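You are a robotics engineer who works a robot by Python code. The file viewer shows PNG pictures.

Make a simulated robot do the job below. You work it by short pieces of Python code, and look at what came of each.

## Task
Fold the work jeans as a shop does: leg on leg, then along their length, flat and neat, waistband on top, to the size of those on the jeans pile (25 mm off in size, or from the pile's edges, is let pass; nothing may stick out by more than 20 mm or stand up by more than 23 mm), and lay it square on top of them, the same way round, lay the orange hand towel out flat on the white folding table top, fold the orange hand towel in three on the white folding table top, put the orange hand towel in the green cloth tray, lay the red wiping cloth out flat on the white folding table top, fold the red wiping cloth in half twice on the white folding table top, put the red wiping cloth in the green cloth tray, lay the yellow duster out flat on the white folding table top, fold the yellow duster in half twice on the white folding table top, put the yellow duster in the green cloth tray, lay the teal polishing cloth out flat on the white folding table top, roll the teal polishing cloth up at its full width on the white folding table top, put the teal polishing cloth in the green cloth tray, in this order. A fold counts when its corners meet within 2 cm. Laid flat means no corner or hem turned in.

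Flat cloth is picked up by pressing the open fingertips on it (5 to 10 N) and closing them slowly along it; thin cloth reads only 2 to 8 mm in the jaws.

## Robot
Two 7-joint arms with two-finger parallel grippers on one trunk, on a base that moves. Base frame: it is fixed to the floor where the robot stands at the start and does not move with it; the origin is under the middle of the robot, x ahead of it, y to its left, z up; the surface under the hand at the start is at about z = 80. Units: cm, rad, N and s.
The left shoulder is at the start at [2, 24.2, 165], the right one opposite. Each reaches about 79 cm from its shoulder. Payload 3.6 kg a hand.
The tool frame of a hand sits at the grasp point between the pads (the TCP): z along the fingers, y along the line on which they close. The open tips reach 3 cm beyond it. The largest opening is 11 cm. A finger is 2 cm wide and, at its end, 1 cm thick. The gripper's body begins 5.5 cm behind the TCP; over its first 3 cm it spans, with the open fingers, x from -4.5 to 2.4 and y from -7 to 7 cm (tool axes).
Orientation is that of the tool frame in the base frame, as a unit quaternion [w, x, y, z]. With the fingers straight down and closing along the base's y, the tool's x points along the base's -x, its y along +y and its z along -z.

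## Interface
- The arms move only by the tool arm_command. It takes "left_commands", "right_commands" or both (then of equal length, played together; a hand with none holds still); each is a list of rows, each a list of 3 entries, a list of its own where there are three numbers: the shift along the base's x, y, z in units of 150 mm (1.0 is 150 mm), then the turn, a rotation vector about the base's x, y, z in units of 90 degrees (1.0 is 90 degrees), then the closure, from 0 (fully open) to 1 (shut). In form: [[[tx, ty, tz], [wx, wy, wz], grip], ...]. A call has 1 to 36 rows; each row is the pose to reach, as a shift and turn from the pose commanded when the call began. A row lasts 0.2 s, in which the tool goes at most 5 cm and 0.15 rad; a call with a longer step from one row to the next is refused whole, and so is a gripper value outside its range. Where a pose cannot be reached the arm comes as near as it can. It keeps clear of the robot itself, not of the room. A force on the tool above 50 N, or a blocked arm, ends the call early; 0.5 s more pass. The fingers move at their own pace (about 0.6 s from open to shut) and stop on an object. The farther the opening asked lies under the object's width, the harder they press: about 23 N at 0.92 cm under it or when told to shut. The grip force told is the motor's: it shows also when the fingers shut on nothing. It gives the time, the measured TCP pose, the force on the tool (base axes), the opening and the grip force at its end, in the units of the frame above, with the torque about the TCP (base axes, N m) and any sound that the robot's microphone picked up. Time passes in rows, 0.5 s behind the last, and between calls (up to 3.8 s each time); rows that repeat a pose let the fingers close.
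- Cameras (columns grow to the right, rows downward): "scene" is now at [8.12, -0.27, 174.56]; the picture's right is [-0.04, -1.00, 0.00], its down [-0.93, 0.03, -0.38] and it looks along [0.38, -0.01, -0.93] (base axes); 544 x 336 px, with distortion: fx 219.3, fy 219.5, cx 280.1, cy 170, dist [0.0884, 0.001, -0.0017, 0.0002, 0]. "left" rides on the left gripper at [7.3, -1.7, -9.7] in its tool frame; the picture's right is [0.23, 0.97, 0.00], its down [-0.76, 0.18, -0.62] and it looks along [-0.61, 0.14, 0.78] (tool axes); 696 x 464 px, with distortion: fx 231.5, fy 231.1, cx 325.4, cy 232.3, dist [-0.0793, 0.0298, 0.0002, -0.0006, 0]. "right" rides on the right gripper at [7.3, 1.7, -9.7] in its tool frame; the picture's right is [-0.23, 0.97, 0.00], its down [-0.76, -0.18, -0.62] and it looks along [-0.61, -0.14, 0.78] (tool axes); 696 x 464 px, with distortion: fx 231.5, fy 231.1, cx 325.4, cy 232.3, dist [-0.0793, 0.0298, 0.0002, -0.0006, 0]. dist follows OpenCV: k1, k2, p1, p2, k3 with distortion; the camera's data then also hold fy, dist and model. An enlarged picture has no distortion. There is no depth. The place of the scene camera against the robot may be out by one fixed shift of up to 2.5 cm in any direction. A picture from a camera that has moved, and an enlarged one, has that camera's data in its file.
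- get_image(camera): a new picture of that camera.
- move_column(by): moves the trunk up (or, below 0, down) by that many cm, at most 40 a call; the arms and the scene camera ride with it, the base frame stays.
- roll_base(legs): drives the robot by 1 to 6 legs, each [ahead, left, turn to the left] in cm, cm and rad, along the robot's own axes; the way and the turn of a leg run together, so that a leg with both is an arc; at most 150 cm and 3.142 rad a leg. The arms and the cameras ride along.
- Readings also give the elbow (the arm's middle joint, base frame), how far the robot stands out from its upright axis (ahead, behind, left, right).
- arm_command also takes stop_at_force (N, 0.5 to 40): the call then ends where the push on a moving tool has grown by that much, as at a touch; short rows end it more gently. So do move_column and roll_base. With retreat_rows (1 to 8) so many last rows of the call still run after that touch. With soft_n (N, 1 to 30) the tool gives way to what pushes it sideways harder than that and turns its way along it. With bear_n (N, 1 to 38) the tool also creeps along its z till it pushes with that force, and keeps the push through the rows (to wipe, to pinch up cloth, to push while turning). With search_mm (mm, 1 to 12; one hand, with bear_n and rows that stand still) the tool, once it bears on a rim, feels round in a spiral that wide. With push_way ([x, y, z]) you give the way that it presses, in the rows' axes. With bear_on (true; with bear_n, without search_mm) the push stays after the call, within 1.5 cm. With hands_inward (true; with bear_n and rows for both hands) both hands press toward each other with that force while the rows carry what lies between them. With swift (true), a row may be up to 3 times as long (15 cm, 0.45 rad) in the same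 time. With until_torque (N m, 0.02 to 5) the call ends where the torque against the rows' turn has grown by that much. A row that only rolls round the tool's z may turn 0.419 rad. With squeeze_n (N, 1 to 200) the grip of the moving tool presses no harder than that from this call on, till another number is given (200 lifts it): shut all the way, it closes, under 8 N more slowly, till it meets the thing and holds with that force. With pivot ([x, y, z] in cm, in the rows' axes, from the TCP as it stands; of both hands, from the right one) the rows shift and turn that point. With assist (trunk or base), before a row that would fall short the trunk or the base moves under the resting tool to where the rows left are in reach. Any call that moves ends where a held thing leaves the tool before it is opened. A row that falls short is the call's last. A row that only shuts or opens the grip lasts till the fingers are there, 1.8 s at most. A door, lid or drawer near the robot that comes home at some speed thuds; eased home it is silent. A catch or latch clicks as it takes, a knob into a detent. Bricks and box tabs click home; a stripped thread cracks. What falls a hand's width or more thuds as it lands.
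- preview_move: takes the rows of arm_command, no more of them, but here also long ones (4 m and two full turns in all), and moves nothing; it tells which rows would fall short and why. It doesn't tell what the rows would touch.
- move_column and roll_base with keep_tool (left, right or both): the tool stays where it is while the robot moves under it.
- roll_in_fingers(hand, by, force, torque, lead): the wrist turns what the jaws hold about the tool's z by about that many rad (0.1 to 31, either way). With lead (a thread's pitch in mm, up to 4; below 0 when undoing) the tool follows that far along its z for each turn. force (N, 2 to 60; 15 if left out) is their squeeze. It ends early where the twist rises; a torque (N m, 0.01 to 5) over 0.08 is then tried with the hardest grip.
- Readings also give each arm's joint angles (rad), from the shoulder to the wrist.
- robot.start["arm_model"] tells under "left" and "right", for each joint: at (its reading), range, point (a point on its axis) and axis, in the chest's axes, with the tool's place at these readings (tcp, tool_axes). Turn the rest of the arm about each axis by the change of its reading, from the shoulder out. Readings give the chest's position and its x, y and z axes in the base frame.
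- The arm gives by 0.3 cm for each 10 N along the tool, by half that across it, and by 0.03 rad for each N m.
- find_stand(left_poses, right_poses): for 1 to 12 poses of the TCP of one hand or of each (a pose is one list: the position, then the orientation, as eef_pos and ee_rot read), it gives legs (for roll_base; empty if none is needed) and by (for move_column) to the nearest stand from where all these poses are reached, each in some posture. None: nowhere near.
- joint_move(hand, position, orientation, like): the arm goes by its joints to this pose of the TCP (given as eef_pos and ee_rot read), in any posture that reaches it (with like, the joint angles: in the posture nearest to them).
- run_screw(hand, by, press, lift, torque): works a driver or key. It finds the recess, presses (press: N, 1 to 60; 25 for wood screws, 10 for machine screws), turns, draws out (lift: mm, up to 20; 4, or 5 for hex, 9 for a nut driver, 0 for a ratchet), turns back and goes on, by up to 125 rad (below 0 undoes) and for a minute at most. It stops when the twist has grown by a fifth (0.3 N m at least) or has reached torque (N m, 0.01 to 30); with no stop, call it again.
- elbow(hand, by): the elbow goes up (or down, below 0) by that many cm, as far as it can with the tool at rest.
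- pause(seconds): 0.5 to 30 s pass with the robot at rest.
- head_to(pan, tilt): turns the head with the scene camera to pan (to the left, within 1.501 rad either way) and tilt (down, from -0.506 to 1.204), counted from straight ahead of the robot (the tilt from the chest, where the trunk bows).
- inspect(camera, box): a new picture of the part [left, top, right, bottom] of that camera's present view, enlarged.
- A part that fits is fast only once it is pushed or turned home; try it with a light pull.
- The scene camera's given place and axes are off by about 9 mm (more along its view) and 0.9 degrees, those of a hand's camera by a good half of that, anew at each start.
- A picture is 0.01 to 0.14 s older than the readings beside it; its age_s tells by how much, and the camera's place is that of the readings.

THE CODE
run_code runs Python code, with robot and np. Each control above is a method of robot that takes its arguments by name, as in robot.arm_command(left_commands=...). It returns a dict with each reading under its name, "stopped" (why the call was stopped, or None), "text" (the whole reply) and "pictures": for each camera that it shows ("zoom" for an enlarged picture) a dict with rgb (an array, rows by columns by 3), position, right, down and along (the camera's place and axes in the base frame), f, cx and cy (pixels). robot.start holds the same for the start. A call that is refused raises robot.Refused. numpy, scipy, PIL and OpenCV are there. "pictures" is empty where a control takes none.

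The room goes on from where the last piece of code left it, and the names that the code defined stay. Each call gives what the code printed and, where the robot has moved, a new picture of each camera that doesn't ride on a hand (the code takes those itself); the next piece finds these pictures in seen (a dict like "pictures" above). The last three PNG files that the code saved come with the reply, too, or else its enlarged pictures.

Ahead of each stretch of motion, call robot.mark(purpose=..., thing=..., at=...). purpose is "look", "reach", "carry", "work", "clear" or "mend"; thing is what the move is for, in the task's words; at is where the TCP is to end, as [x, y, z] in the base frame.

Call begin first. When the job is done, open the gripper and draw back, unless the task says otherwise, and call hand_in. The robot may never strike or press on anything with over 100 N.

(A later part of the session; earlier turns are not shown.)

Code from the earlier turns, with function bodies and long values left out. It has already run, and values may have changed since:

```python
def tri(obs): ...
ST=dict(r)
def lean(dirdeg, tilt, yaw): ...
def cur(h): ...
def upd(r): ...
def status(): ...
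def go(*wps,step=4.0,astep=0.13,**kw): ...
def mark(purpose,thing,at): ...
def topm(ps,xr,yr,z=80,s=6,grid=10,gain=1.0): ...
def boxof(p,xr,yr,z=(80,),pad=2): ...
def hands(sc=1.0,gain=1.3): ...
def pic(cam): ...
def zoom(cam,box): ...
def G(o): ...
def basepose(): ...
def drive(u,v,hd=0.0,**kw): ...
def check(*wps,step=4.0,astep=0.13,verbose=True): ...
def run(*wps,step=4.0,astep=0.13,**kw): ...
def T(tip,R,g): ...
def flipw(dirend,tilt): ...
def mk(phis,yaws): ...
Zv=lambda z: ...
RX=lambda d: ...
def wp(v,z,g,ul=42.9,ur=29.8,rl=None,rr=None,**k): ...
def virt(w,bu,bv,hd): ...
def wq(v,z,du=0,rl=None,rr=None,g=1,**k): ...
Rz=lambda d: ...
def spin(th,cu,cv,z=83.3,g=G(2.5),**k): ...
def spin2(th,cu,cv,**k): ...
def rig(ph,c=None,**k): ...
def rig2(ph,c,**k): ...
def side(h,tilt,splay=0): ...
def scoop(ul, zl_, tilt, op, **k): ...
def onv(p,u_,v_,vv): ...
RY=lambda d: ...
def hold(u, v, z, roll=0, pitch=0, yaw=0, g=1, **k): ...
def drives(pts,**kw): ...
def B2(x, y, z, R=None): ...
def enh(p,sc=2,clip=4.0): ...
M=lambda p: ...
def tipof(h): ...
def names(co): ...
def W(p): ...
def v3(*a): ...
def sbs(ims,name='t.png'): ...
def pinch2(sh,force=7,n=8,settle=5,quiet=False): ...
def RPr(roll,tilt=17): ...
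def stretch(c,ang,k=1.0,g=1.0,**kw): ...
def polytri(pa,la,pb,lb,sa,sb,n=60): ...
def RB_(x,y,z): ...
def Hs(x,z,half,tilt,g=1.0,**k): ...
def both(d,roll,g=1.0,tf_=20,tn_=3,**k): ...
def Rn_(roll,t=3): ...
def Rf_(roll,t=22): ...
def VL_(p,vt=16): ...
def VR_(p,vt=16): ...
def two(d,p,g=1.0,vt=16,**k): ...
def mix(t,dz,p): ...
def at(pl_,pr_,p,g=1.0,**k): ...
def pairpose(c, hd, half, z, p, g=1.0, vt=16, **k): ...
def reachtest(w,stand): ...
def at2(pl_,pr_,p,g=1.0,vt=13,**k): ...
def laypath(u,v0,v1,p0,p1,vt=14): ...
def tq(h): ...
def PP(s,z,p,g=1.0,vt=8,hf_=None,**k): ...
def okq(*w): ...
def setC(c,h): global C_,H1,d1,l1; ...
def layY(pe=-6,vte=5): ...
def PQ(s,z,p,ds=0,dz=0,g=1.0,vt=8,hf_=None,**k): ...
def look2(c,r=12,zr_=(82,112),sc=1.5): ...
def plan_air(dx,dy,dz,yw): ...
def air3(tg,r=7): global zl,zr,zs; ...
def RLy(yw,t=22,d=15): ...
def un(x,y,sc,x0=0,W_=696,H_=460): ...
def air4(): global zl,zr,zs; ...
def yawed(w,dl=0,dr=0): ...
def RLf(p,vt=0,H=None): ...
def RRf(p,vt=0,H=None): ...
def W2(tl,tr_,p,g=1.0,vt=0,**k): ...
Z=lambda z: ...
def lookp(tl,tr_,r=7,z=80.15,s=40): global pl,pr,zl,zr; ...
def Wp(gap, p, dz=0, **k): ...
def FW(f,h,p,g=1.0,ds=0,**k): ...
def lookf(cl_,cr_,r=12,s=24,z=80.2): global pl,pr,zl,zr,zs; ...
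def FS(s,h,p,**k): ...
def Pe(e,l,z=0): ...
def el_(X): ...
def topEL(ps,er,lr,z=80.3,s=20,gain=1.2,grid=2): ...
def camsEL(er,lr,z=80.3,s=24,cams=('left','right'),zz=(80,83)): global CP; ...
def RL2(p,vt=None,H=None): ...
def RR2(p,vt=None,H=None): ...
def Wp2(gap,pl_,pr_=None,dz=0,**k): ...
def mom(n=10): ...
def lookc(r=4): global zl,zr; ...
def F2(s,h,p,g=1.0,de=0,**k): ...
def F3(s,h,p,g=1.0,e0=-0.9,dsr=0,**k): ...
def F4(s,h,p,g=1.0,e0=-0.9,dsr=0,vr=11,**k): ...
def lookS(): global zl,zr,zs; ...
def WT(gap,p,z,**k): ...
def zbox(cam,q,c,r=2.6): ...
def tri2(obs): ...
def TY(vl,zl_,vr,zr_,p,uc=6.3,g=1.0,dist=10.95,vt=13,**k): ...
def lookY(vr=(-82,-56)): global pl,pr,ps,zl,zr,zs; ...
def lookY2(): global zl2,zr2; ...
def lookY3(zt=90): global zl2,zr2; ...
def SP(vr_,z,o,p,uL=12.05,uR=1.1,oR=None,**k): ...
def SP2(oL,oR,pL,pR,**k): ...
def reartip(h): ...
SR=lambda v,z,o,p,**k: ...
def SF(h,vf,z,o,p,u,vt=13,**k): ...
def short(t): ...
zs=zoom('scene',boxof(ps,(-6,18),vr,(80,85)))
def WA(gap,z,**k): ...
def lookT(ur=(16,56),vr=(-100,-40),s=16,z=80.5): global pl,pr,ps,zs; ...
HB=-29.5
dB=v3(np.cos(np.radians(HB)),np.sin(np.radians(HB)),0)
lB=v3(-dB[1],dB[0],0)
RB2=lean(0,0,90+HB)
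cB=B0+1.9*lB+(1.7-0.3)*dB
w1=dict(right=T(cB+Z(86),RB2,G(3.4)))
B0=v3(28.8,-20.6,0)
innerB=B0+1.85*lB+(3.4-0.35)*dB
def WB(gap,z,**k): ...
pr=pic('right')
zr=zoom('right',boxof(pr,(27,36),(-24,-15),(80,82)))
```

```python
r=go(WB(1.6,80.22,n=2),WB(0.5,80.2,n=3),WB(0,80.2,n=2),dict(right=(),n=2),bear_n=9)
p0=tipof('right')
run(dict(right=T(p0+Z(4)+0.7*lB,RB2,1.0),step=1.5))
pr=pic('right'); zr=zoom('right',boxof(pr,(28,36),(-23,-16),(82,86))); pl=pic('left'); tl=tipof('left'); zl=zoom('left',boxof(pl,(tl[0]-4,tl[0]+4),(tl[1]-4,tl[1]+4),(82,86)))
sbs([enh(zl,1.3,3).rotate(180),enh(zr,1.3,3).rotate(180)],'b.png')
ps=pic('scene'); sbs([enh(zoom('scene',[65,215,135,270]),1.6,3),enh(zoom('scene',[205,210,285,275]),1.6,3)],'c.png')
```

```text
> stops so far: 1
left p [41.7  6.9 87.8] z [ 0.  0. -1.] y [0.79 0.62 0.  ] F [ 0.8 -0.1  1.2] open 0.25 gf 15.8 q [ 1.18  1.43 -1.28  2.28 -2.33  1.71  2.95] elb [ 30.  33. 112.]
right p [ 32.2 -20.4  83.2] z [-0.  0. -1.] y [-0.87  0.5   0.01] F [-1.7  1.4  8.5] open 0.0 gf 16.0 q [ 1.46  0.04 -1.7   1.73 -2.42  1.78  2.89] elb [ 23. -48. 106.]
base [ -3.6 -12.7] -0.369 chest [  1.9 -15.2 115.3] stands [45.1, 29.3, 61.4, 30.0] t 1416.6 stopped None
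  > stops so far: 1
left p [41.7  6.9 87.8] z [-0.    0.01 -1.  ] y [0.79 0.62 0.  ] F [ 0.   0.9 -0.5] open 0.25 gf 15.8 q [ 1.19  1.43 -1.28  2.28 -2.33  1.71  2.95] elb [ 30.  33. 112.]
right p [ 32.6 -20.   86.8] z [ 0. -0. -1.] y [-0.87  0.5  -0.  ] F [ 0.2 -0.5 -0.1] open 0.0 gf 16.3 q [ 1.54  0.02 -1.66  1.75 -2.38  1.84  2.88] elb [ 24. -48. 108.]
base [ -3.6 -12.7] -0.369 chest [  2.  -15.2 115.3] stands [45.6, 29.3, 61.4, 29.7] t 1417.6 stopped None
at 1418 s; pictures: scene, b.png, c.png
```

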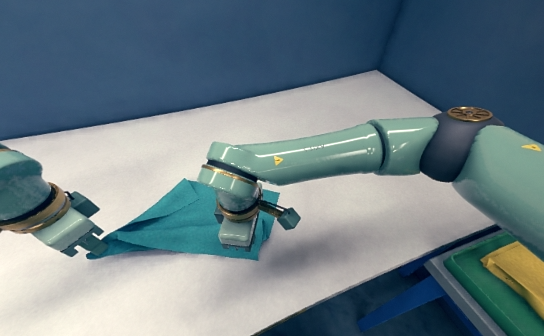

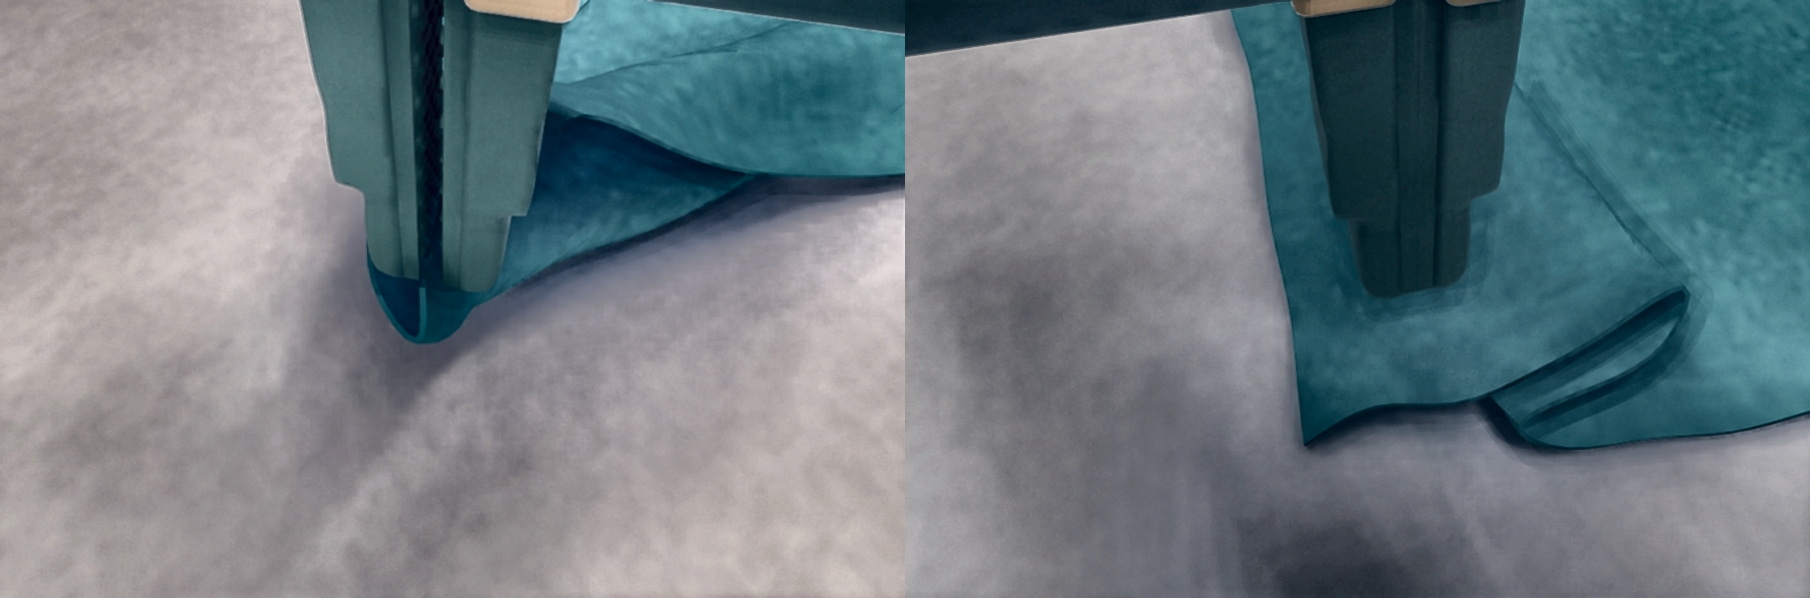

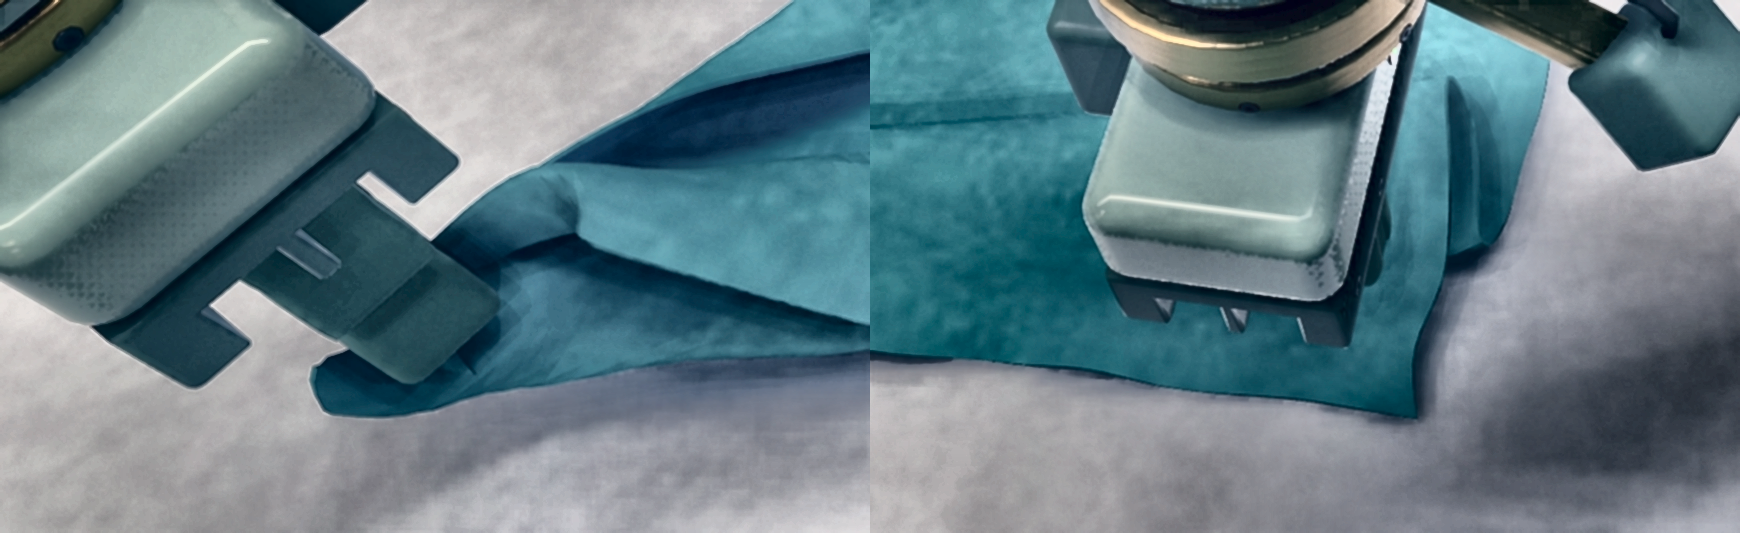

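```python
pr=pic('right'); zr=zoom('right',boxof(pr,(26,42),(-28,-12),(80,82))); topm([pr,zr],(24,42),(-28,-10),80.3,40,1,1.8).save('a.png')
```

```text
at 1418 s; pictures: a.png
```

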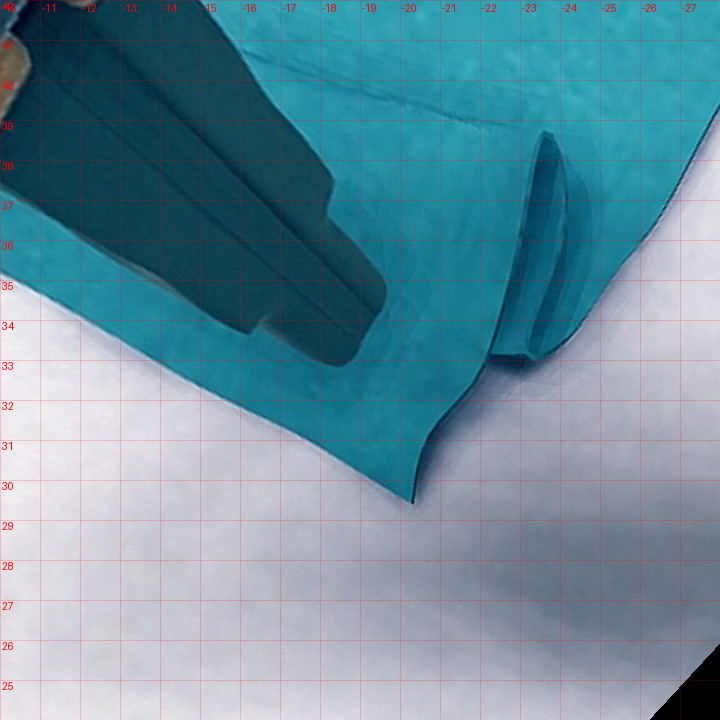

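```python
B0=v3(29.4,-20.3,0)
def WO(po,z,gap,p,**k):
    # outer fingertip centre at po; p>0 lifts the inner finger
    R=Rz(HB)*RY(-p)*lean(0,0,90); y=R.apply([0,1,0]); y=y if y@dB>0 else -y
    return dict(right=T(v3(po[0],po[1],z)+(gap/2+0.5)*y,R,G(gap) if gap>0 else 1.0),**k)
po=B0+2.0*lB+0.85*dB
mark('mend','teal polishing cloth',po-0.7*dB+Z(83.5))
print(check(WO(po,82,5,12),WO(po-3.5*dB,80.3,5,12),WO(po-3.5*dB,80.3,5,0)))
run(WO(po,82,5,12),WO(po,80.45,5,12,step=0.6))
r=go(WO(po,80.35,5,12,n=3),WO(po-3.5*dB,80.35,5,10,n=7),bear_n=4,bear_on=True,push_way=[0,0,-1])
pr=pic('right'); zr=zoom('right',boxof(pr,(22,40),(-27,-12),(80,82))); topm([pr,zr],(22,40),(-28,-10),80.3,40,1,1.8).save('a.png'); enh(zr,1.5,3).rotate(180).save('b.png')
```

```text
True
  > stops so far: 1
left p [41.7  6.9 87.8] z [-0.    0.01 -1.  ] y [0.79 0.62 0.  ] F [-0.9 -0.8 -0.9] open 0.25 gf 16.0 q [ 1.19  1.43 -1.28  2.28 -2.33  1.71  2.95] elb [ 30.  33. 112.]
right p [ 33.1 -20.1  83.9] z [ 0.18 -0.11 -0.98] y [-0.85  0.48 -0.21] F [ 0.3 -0.8 -0.1] open 4.98 gf 0.0 q [ 1.54 -0.03 -1.79  1.79 -2.59  1.82  3.02] elb [ 25. -46. 108.]
base [ -3.6 -12.7] -0.369 chest [  2.  -15.2 115.3] stands [45.3, 29.3, 61.4, 29.7] t 1419.2 stopped None
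  > stops so far: 1
left p [41.7  6.9 87.8] z [-0.    0.01 -1.  ] y [0.79 0.62 0.  ] F [-0.1  0.5 -1.1] open 0.25 gf 16.0 q [ 1.18  1.43 -1.28  2.28 -2.33  1.71  2.95] elb [ 30.  33. 112.]
right p [ 30.3 -18.5  83.7] z [ 0.15 -0.09 -0.99] y [-0.86  0.48 -0.17] F [ 0.6 -0.8  3.1] open 4.96 gf 0.0 q [ 1.47 -0.04 -1.76  1.84 -2.65  1.91  3.03] elb [ 24. -45. 106.]
base [ -3.6 -12.7] -0.369 chest [  2.  -15.2 115.3] stands [45.1, 29.3, 61.4, 29.7] t 1421.6 stopped None
at 1422 s; pictures: scene, a.png, b.png
```

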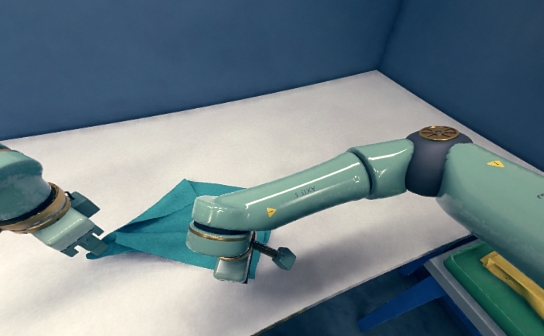

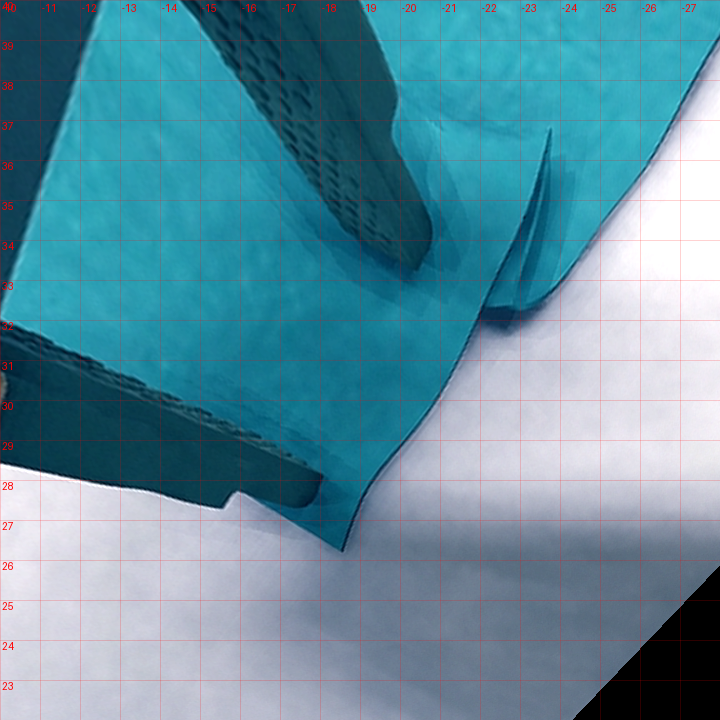

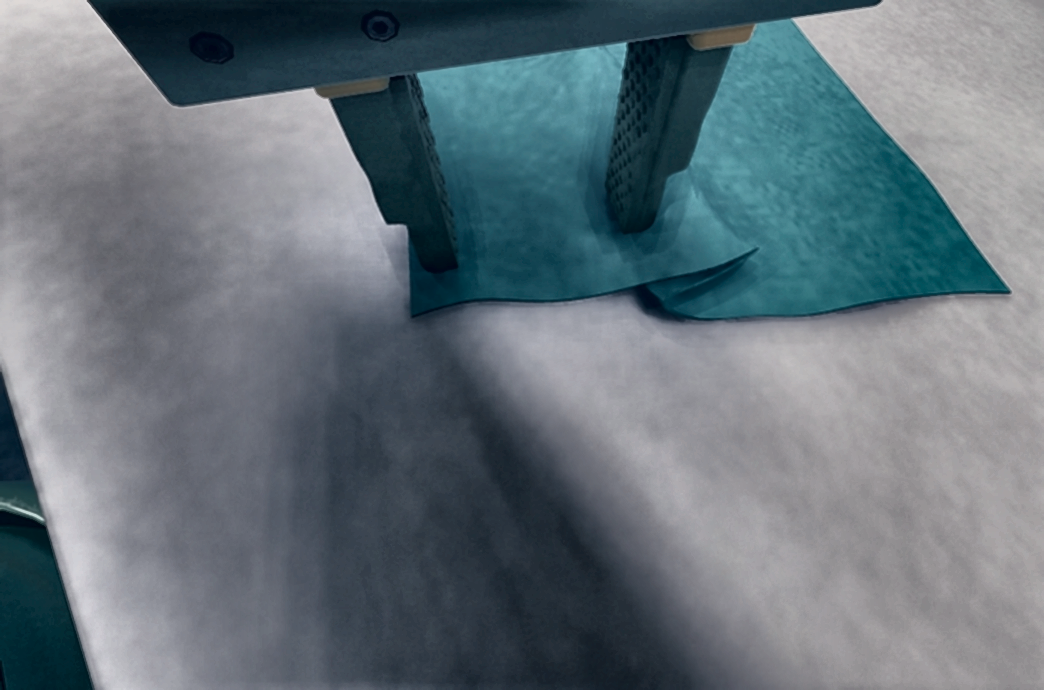

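```python
po2=po-3.5*dB
r=go(WO(po2,80.3,4.3,8,n=2),WO(po2,80.27,4.3,0,n=3),dict(right=(),n=3),bear_n=7,bear_on=True,push_way=[0,0,-1],quiet=True)
print(tq('right'),tipof('right'))
p0,R0=cur('right'); R0=lean(0,0,90+HB+1)
r=go(dict(right=(p0,R0,G(1.6)),n=7),bear_n=7,bear_on=True,push_way=[0,0,-1])
pr=pic('right'); zr=zoom('right',boxof(pr,(25,35),(-24,-14),(80,83))); enh(zr,1.5,3).rotate(180).save('b.png')
```

```text
> stops so far: 1
[-0.13541128 -0.1302451  -0.04      ] [ 30.36694271 -18.57043301  80.06003001]
  > stops so far: 1
left p [41.7  6.9 87.8] z [-0.    0.01 -1.  ] y [0.79 0.62 0.  ] F [-0.1  0.7  0.3] open 0.25 gf 16.2 q [ 1.18  1.43 -1.28  2.28 -2.33  1.71  2.95] elb [ 30.  33. 112.]
right p [ 30.4 -18.7  83.2] z [ 0.   -0.01 -1.  ] y [-0.88  0.48 -0.  ] F [ 1.2 -0.6  7.1] open 1.61 gf 0.7 q [ 1.42 -0.   -1.68  1.76 -2.52  1.86  2.89] elb [ 24. -46. 104.]
base [ -3.6 -12.7] -0.369 chest [  1.9 -15.2 115.3] stands [44.6, 29.3, 61.4, 29.5] t 1425.1 stopped None
at 1425 s; pictures: scene, b.png
```

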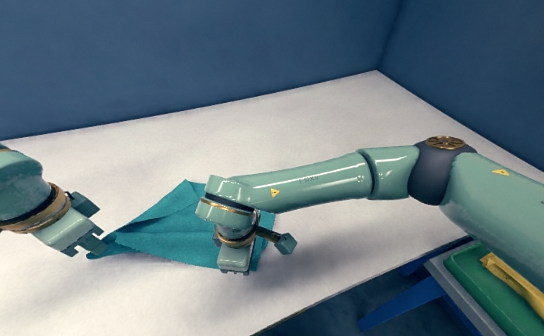

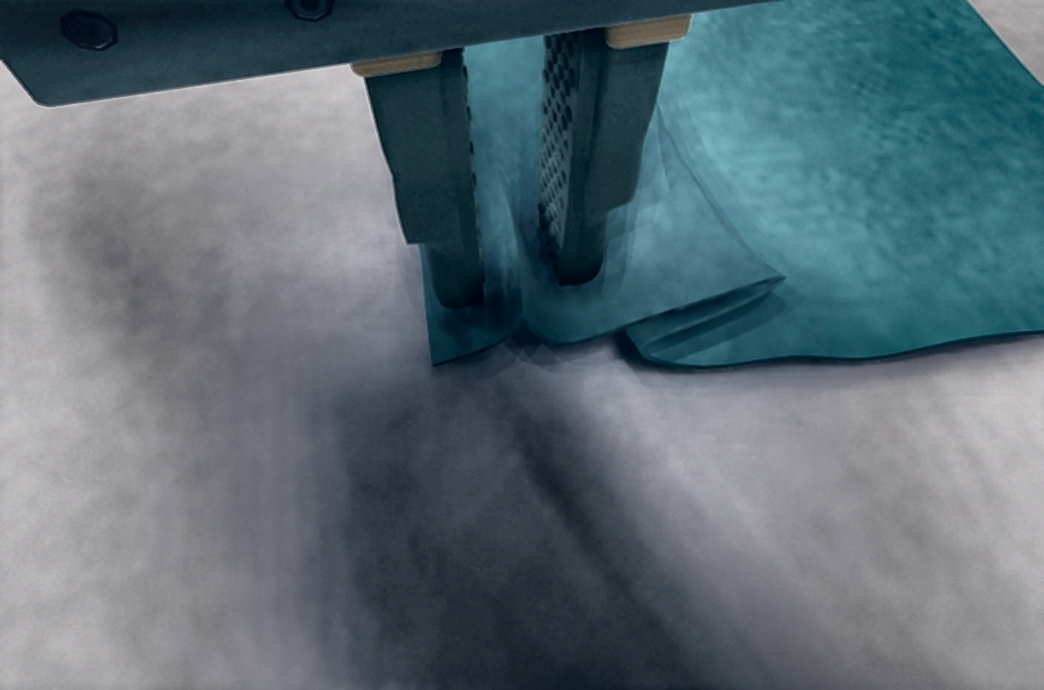

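```python
r=go(dict(right=(cur('right')[0],R0,1.0),n=5),dict(right=(),n=2),bear_n=7,push_way=[0,0,-1])
p0=tipof('right')
if ST['right_opening']>0.1:
    mark('work','teal polishing cloth',p0+Z(8))
    run(dict(right=T(p0+Z(5)+1.2*lB+1.5*dB,R0,1.0),left=T(tipof('left')+Z(0.5),lean(0,0,275),1.0),step=1.5))
pr=pic('right'); tr_=tipof('right'); zr=zoom('right',boxof(pr,(tr_[0]-4,tr_[0]+4),(tr_[1]-4,tr_[1]+4),(82,87))); pl=pic('left'); tl=tipof('left'); zl=zoom('left',boxof(pl,(tl[0]-4,tl[0]+4),(tl[1]-4,tl[1]+4),(82,87)))
sbs([enh(zl,1.3,3).rotate(180),enh(zr,1.3,3).rotate(180)],'b.png')
ps=pic('scene'); enh(zoom('scene',[50,160,300,290]),2.4,3).save('c.png')
```

```text
> stops so far: 1
left p [41.7  6.9 87.8] z [-0.    0.01 -1.  ] y [0.79 0.62 0.  ] F [ 0.7 -0.6  0.2] open 0.25 gf 15.7 q [ 1.18  1.43 -1.28  2.28 -2.33  1.71  2.95] elb [ 30.  33. 112.]
right p [ 30.4 -18.7  83.2] z [ 0.01  0.   -1.  ] y [-0.88  0.48 -0.  ] F [ 1.  -0.6  6.7] open 0.27 gf 22.5 q [ 1.41  0.   -1.68  1.77 -2.52  1.86  2.9 ] elb [ 23. -47. 104.]
base [ -3.6 -12.7] -0.369 chest [  1.9 -15.2 115.3] stands [44.5, 29.3, 61.4, 29.6] t 1426.8 stopped None
  > stops so far: 1
left p [41.7  6.8 88.3] z [ 0.  0. -1.] y [1.   0.09 0.  ] F [ 0.2  0.2 -0.5] open 0.25 gf 15.9 q [ 1.21  1.44 -1.28  2.29 -2.32  1.72  2.37] elb [ 29.  33. 112.]
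right p [ 32.4 -18.1  88. ] z [-0.  0. -1.] y [-0.88  0.48  0.01] F [-0.7 -0.5 -0.9] open 0.27 gf 22.8 q [ 1.51 -0.02 -1.6   1.74 -2.44  1.92  2.84] elb [ 24. -46. 107.]
base [ -3.6 -12.7] -0.369 chest [  2.  -15.2 115.3] stands [45.1, 29.3, 61.5, 29.6] t 1428.9 stopped None
at 1429 s; pictures: scene, b.png, c.png
```

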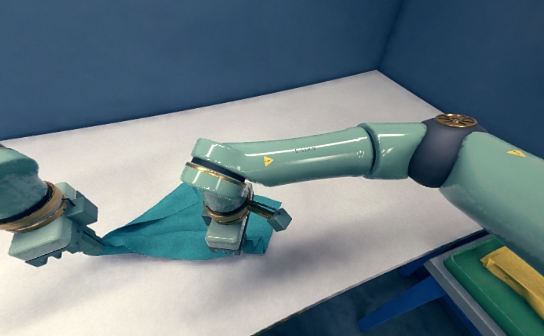

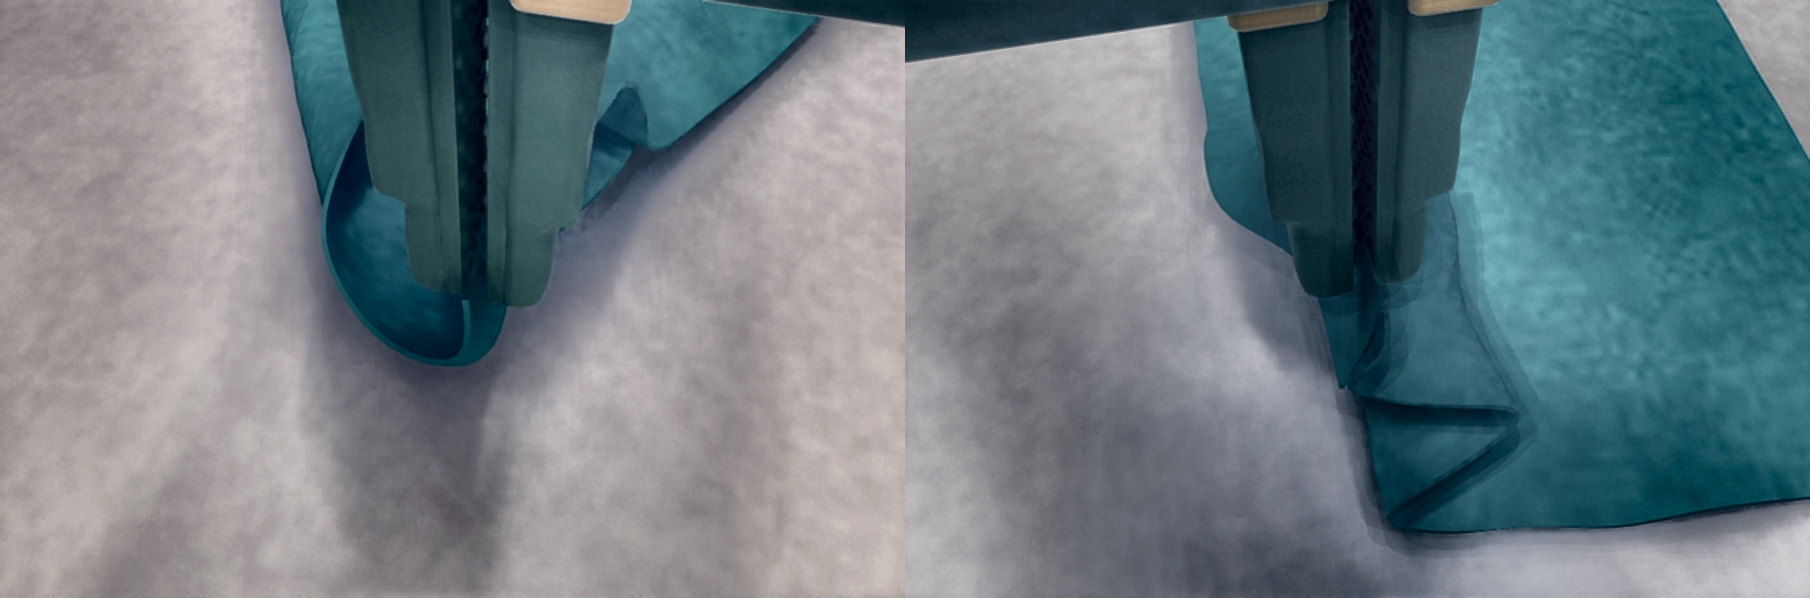

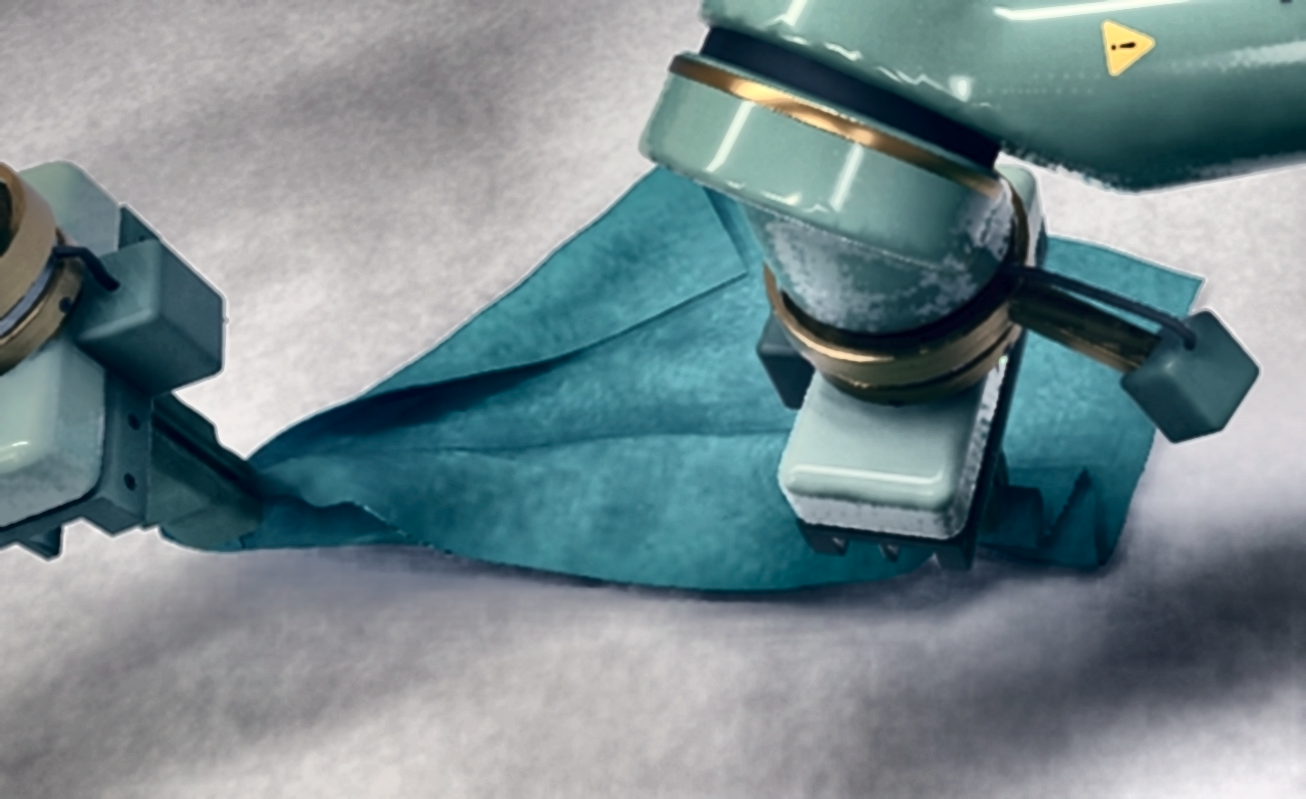

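```python
print(np.linalg.norm(tipof('left')-tipof('right')))
w1=pairpose((40,-6.5),-22,13.2,95,-8,vt=6,step=3.5); w2=pairpose((45,-10),-18,13.3,108,-20,vt=8,step=3.5); w3=pairpose((47,-12),-15,13.4,118,-30,vt=8,step=3.5)
print(check(w1,w2,w3))
mark('work','teal polishing cloth',w3['left'][0])
run(w1,w2,w3)
a,b=hands()
```

```text
26.62067306429897
True
  > stops so far: 1
left p [ 49.1   1.9 120.6] z [ 0.44 -0.26 -0.86] y [ 0.84 -0.23  0.5 ] F [-0.4 -0.2  0.2] open 0.25 gf 16.4 q [ 1.93  1.22 -0.95  2.07 -2.31  2.28  1.66] elb [ 34.  28. 119.]
right p [ 41.8 -25.  120.5] z [ 0.51  0.   -0.86] y [-0.84  0.22 -0.5 ] F [0.2 0.  0.9] open 0.27 gf 22.9 q [ 2.17  0.14 -1.31  1.65 -2.29  1.99  2.3 ] elb [ 21. -50. 128.]
base [ -3.6 -12.7] -0.369 chest [  2.  -15.3 115.2] stands [49.8, 29.3, 60.0, 31.6] t 1431.9 stopped None
at 1432 s; pictures: scene, hands.png
```

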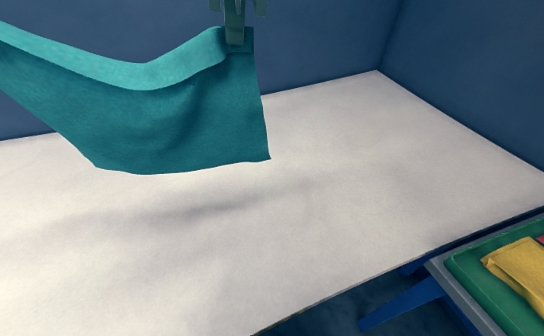

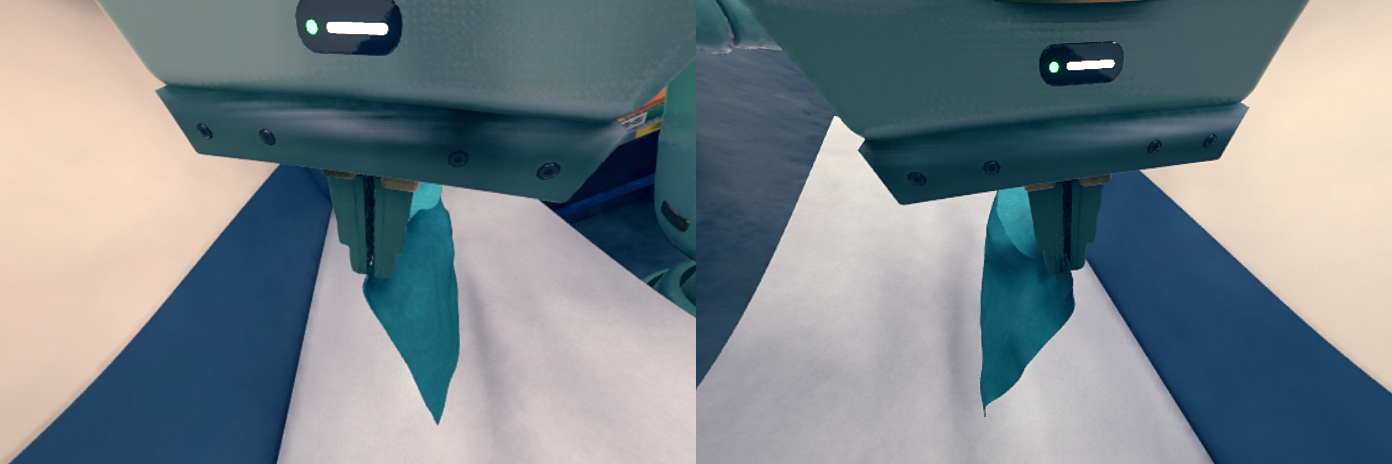

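```python
mark('carry','teal polishing cloth',v3(52,2,120))
r=drive(-11,-12,0)
bu,bv,_=basepose(); setC((0,bv),0); hf=14.0
w=PP(56,117,-25,vt=8); print(check(w))
run(w)
r=upd(robot.pause(seconds=1.0)); status()
a,b=hands()
```

```text
left p [ 32.8  20.7 120.7] z [ 0.51 -0.09 -0.86] y [0.86 0.08 0.5 ] F [-0.6  0.2  0. ] open 0.25 gf 16.3 q [ 1.92  1.22 -0.95  2.07 -2.31  2.28  1.66] elb [  9.  40. 119.]
right p [ 35.6  -6.7 120.4] z [ 0.48  0.19 -0.86] y [-0.86 -0.09 -0.5 ] F [-0.5  0.6  0.9] open 0.27 gf 23.2 q [ 2.17  0.14 -1.31  1.65 -2.29  1.99  2.3 ] elb [ 25. -38. 128.]
base [-11.3 -12.4] -0.001 chest [ -5.  -12.1 115.1] stands [49.8, 32.5, 60.1, 31.6] t 1434.4 stopped None
True
  > stops so far: 1
left p [ 54.8   1.8 119.8] z [ 0.42 -0.14 -0.9 ] y [ 0.91 -0.    0.42] F [0.5 0.5 0. ] open 0.25 gf 16.0 q [ 1.98  0.34 -1.18  1.05 -2.48  2.05  1.55] elb [ 26.  20. 122.]
right p [ 54.9 -27.2 119.6] z [ 0.42  0.14 -0.9 ] y [-0.91 -0.   -0.42] F [-0.1  0.  -0.9] open 0.27 gf 23.0 q [ 2.1   0.37 -1.43  1.04 -2.18  1.86  1.64] elb [ 25. -45. 125.]
base [-11.3 -12.4] -0.001 chest [ -5.  -12.3 115.2] stands [69.3, 32.5, 39.7, 39.9] t 1437.5 stopped None
left p [ 54.8   1.9 119.8] z [ 0.42 -0.14 -0.9 ] y [ 0.91 -0.    0.42] F [-0.9  0.4  0. ] open 0.25 gf 15.6 q [ 1.98  0.34 -1.18  1.06 -2.48  2.05  1.55] elb [ 26.  20. 123.]
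right p [ 54.9 -27.1 119.7] z [ 0.42  0.14 -0.9 ] y [-0.91 -0.   -0.42] F [0.2 0.  0.7] open 0.27 gf 23.1 q [ 2.1   0.37 -1.43  1.05 -2.18  1.86  1.64] elb [ 25. -45. 125.]
base [-11.3 -12.4] -0.001 chest [ -5.  -12.2 115.2] stands [69.3, 32.5, 39.7, 39.8] t 1438.6 stopped None
at 1439 s; pictures: scene, hands.png
```

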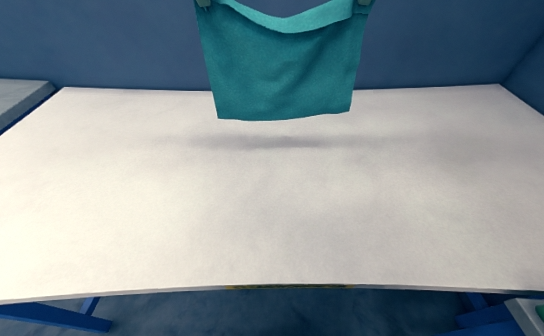

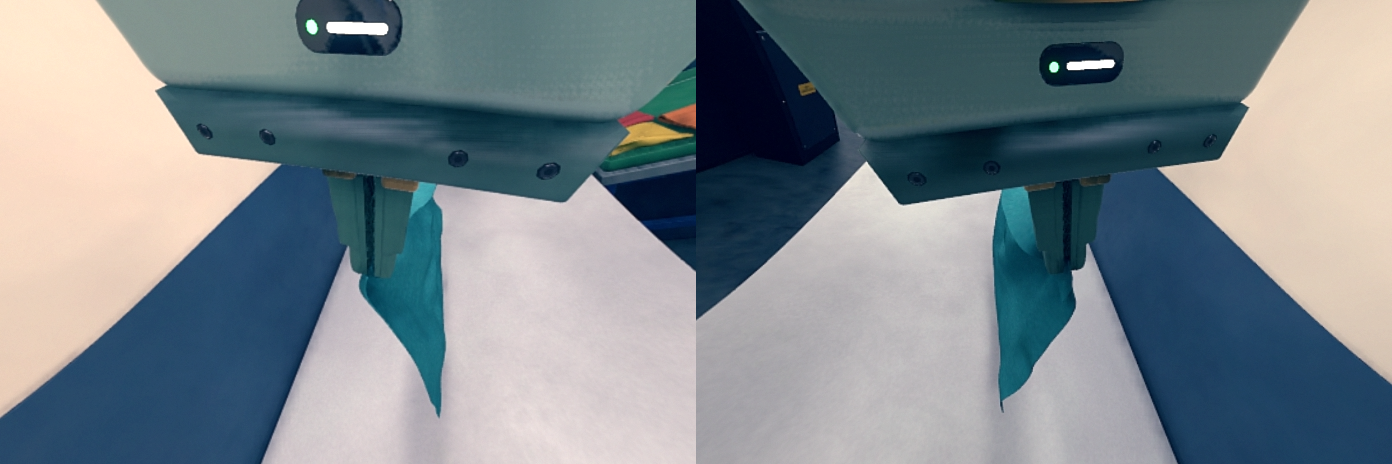

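```python
ps=pic('scene'); pl=pic('left'); pr=pic('right')
CL=tri([(ps,218,118.5),(pl,695-439,463-417)]); CR=tri([(ps,349,111),(pr,695-(1002-696),463-412)])
print(CL,CR,np.linalg.norm(CL[0]-CR[0]),tipof('left'),tipof('right'))
enh(zoom('scene',[180,0,390,130]),2.2,3).save('b.png')
```

```text
(array([57.05271232,  4.98895178, 91.64211167]), [np.float64(0.16557749299996663), np.float64(0.16557749299996727)]) (array([ 56.91986584, -30.34124901,  93.77256651]), [np.float64(0.023831759507672603), np.float64(0.023831759507703436)]) 35.3946263484105 [ 55.99977772   1.44648669 117.11394407] [ 56.11102331 -26.69458742 116.96876664]
at 1440 s; pictures: b.png
```

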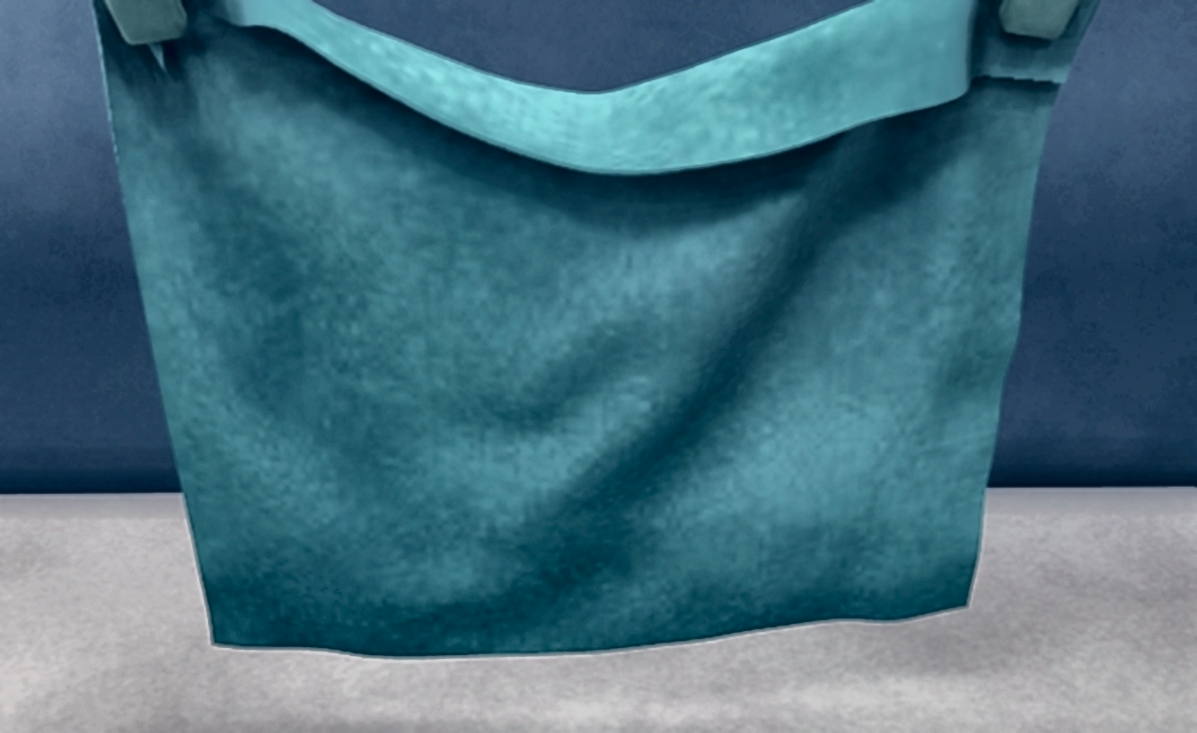

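```python
cv=-12.6
def LY(u,z,p,hf_=14.6,du=0,dz=0,g=1.0,vt=6,**k):
    w=pairpose((u,cv),0,hf_,z,p,g=g,vt=vt,**k); p_,R_,g_=w['right']; w['right']=(p_+v3(du,0,dz),R_,g_); return w
w=[LY(56,107,-22,dz=-1.5,step=2.5),LY(51,103.5,-22,dz=-1.5,du=0.3,step=2),LY(41,94.5,-20,dz=-1,du=1,step=2.5),LY(32,86.5,-10,dz=-0.3,du=1.8,step=2.5),LY(28,84.3,0,du=2.1,step=2)]
print(check(*w))
mark('work','teal polishing cloth',w[-1]['left'][0])
run(*w)
def lookF(ur=(18,62),vr=(-36,10),s=18):
    global ps,zs,pl,pr,zl,zr
    ps=pic('scene'); zs=zoom('scene',boxof(ps,ur,vr,(80,84))); topm([ps,zs],ur,vr,80.3,s,2,1.6).save('a.png')
    pl=pic('left'); pr=pic('right'); tl,tr_=tipof('left'),tipof('right')
    zl=zoom('left',boxof(pl,(tl[0]-7,tl[0]+7),(tl[1]-7,tl[1]+5),(80,84))); zr=zoom('right',boxof(pr,(tr_[0]-7,tr_[0]+7),(tr_[1]-5,tr_[1]+7),(80,84)))
    sbs([enh(zl,1.3,3).rotate(180),enh(zr,1.3,3).rotate(180)],'b.png')
lookF()
```

```text
True
  > stops so far: 1
left p [28.   2.5 87.1] z [-0.   -0.11 -0.99] y [ 1.  0. -0.] F [-0.4  0.4  0. ] open 0.25 gf 15.7 q [ 1.22  0.78 -1.29  2.18 -2.54  1.94  2.28] elb [ 18.  32. 103.]
right p [ 30.2 -27.6  87.6] z [-0.    0.11 -0.99] y [-1.  0.  0.] F [ 0.2  0.  -0.1] open 0.27 gf 23.7 q [ 1.46  0.79 -1.52  2.1  -2.33  1.73  2.35] elb [ 20. -56. 108.]
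base [-11.3 -12.4] -0.001 chest [ -5.  -12.2 115.2] stands [47.6, 32.5, 51.0, 50.6] t 1445.6 stopped None
at 1446 s; pictures: scene, a.png, b.png
```

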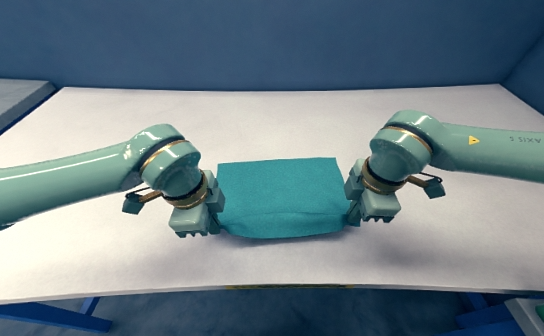

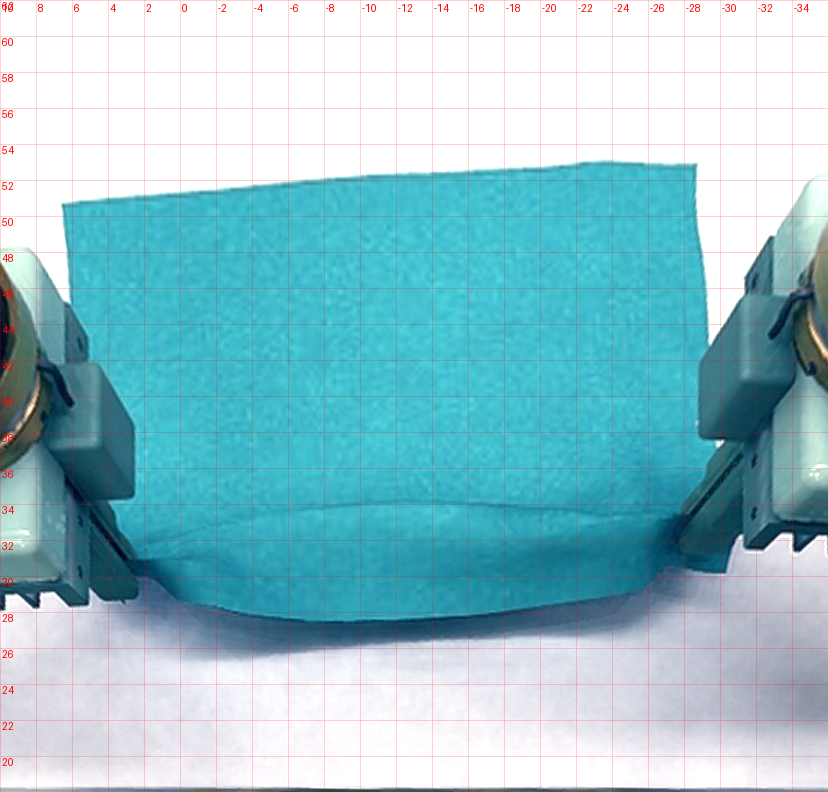

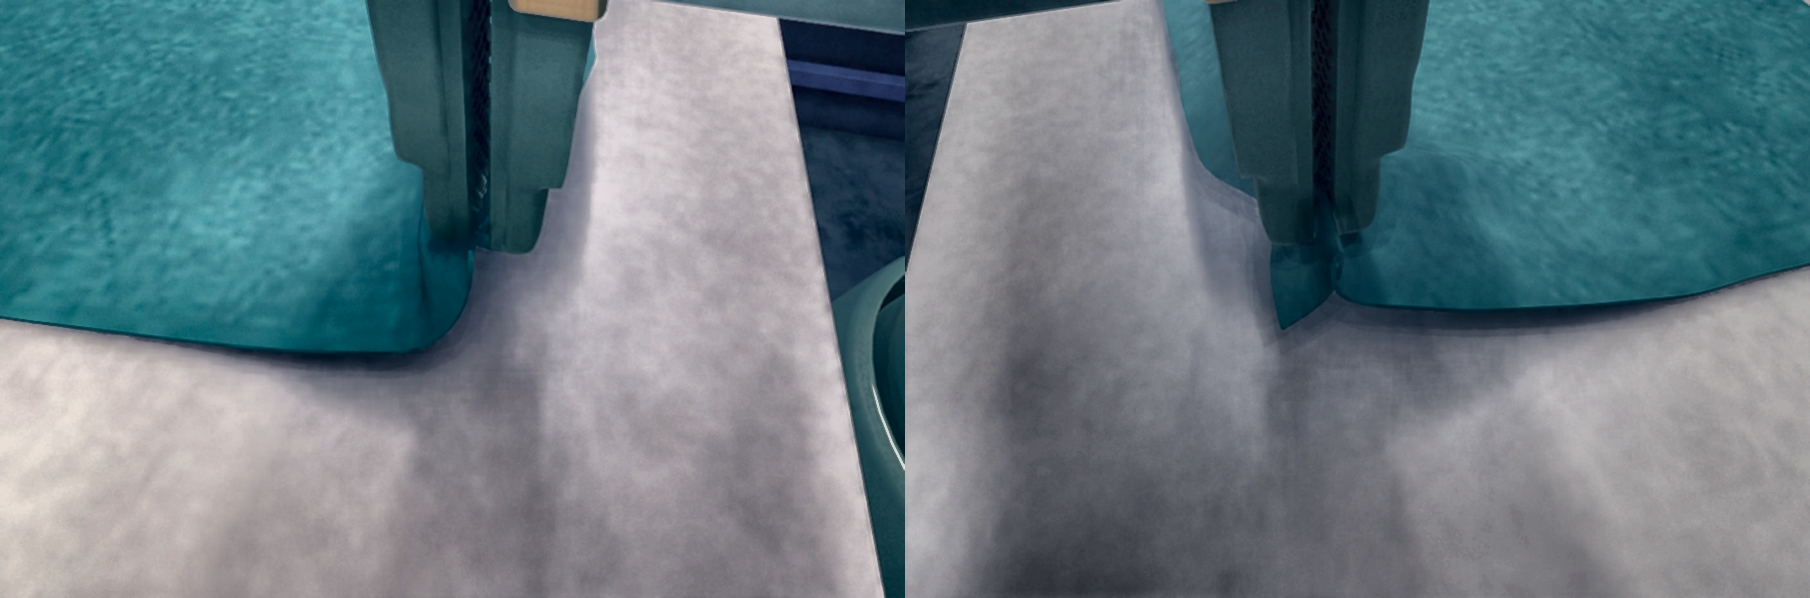

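```python
w=[LY(26.3,81.5,8,du=2.4,step=1.0),LY(25.3,81.4,8,du=2.4,g=G(2.8),n=4),LY(25.0,86,5,du=2.4,g=G(2.8),step=1.5),LY(27,92,0,du=1,g=G(3.5),hf_=16,step=3)]
print(check(*w))
run(*w[:2]); mark('clear','teal polishing cloth',w[-1]['left'][0]); run(*w[2:])
lookF()
```

```text
True
  > stops so far: 1
left p [25.8  2.2 84.4] z [-0.14 -0.11 -0.99] y [ 0.99  0.   -0.14] F [ 0.1  0.1 -0.5] open 2.82 gf 0.0 q [ 1.16  0.76 -1.31  2.13 -2.48  1.94  2.26] elb [ 18.  31. 102.]
right p [ 28.1 -27.4  84.2] z [-0.14  0.1  -0.99] y [-0.99  0.    0.14] F [-0.8 -0.9  0.2] open 2.82 gf 0.0 q [ 1.39  0.76 -1.54  2.04 -2.27  1.73  2.31] elb [ 20. -56. 106.]
base [-11.3 -12.4] -0.001 chest [ -5.  -12.2 115.2] stands [47.8, 32.5, 50.4, 49.8] t 1447.7 stopped None
  > stops so far: 1
left p [26.9  3.7 95. ] z [-0.   -0.1  -0.99] y [ 1. -0. -0.] F [-0.   0.5  0.5] open 3.53 gf 0.0 q [ 1.38  0.82 -1.2   2.27 -2.4   2.11  2.25] elb [ 19.  33. 108.]
right p [ 27.9 -28.9  95. ] z [-0.    0.1  -0.99] y [-1. -0.  0.] F [-0.7 -0.3  0. ] open 3.52 gf 0.0 q [ 1.6   0.86 -1.44  2.23 -2.21  1.87  2.34] elb [ 19. -58. 112.]
base [-11.3 -12.4] -0.001 chest [ -4.9 -12.2 115.4] stands [45.4, 32.5, 52.2, 52.4] t 1450.0 stopped None
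at 1450 s; pictures: scene, a.png, b.png
```

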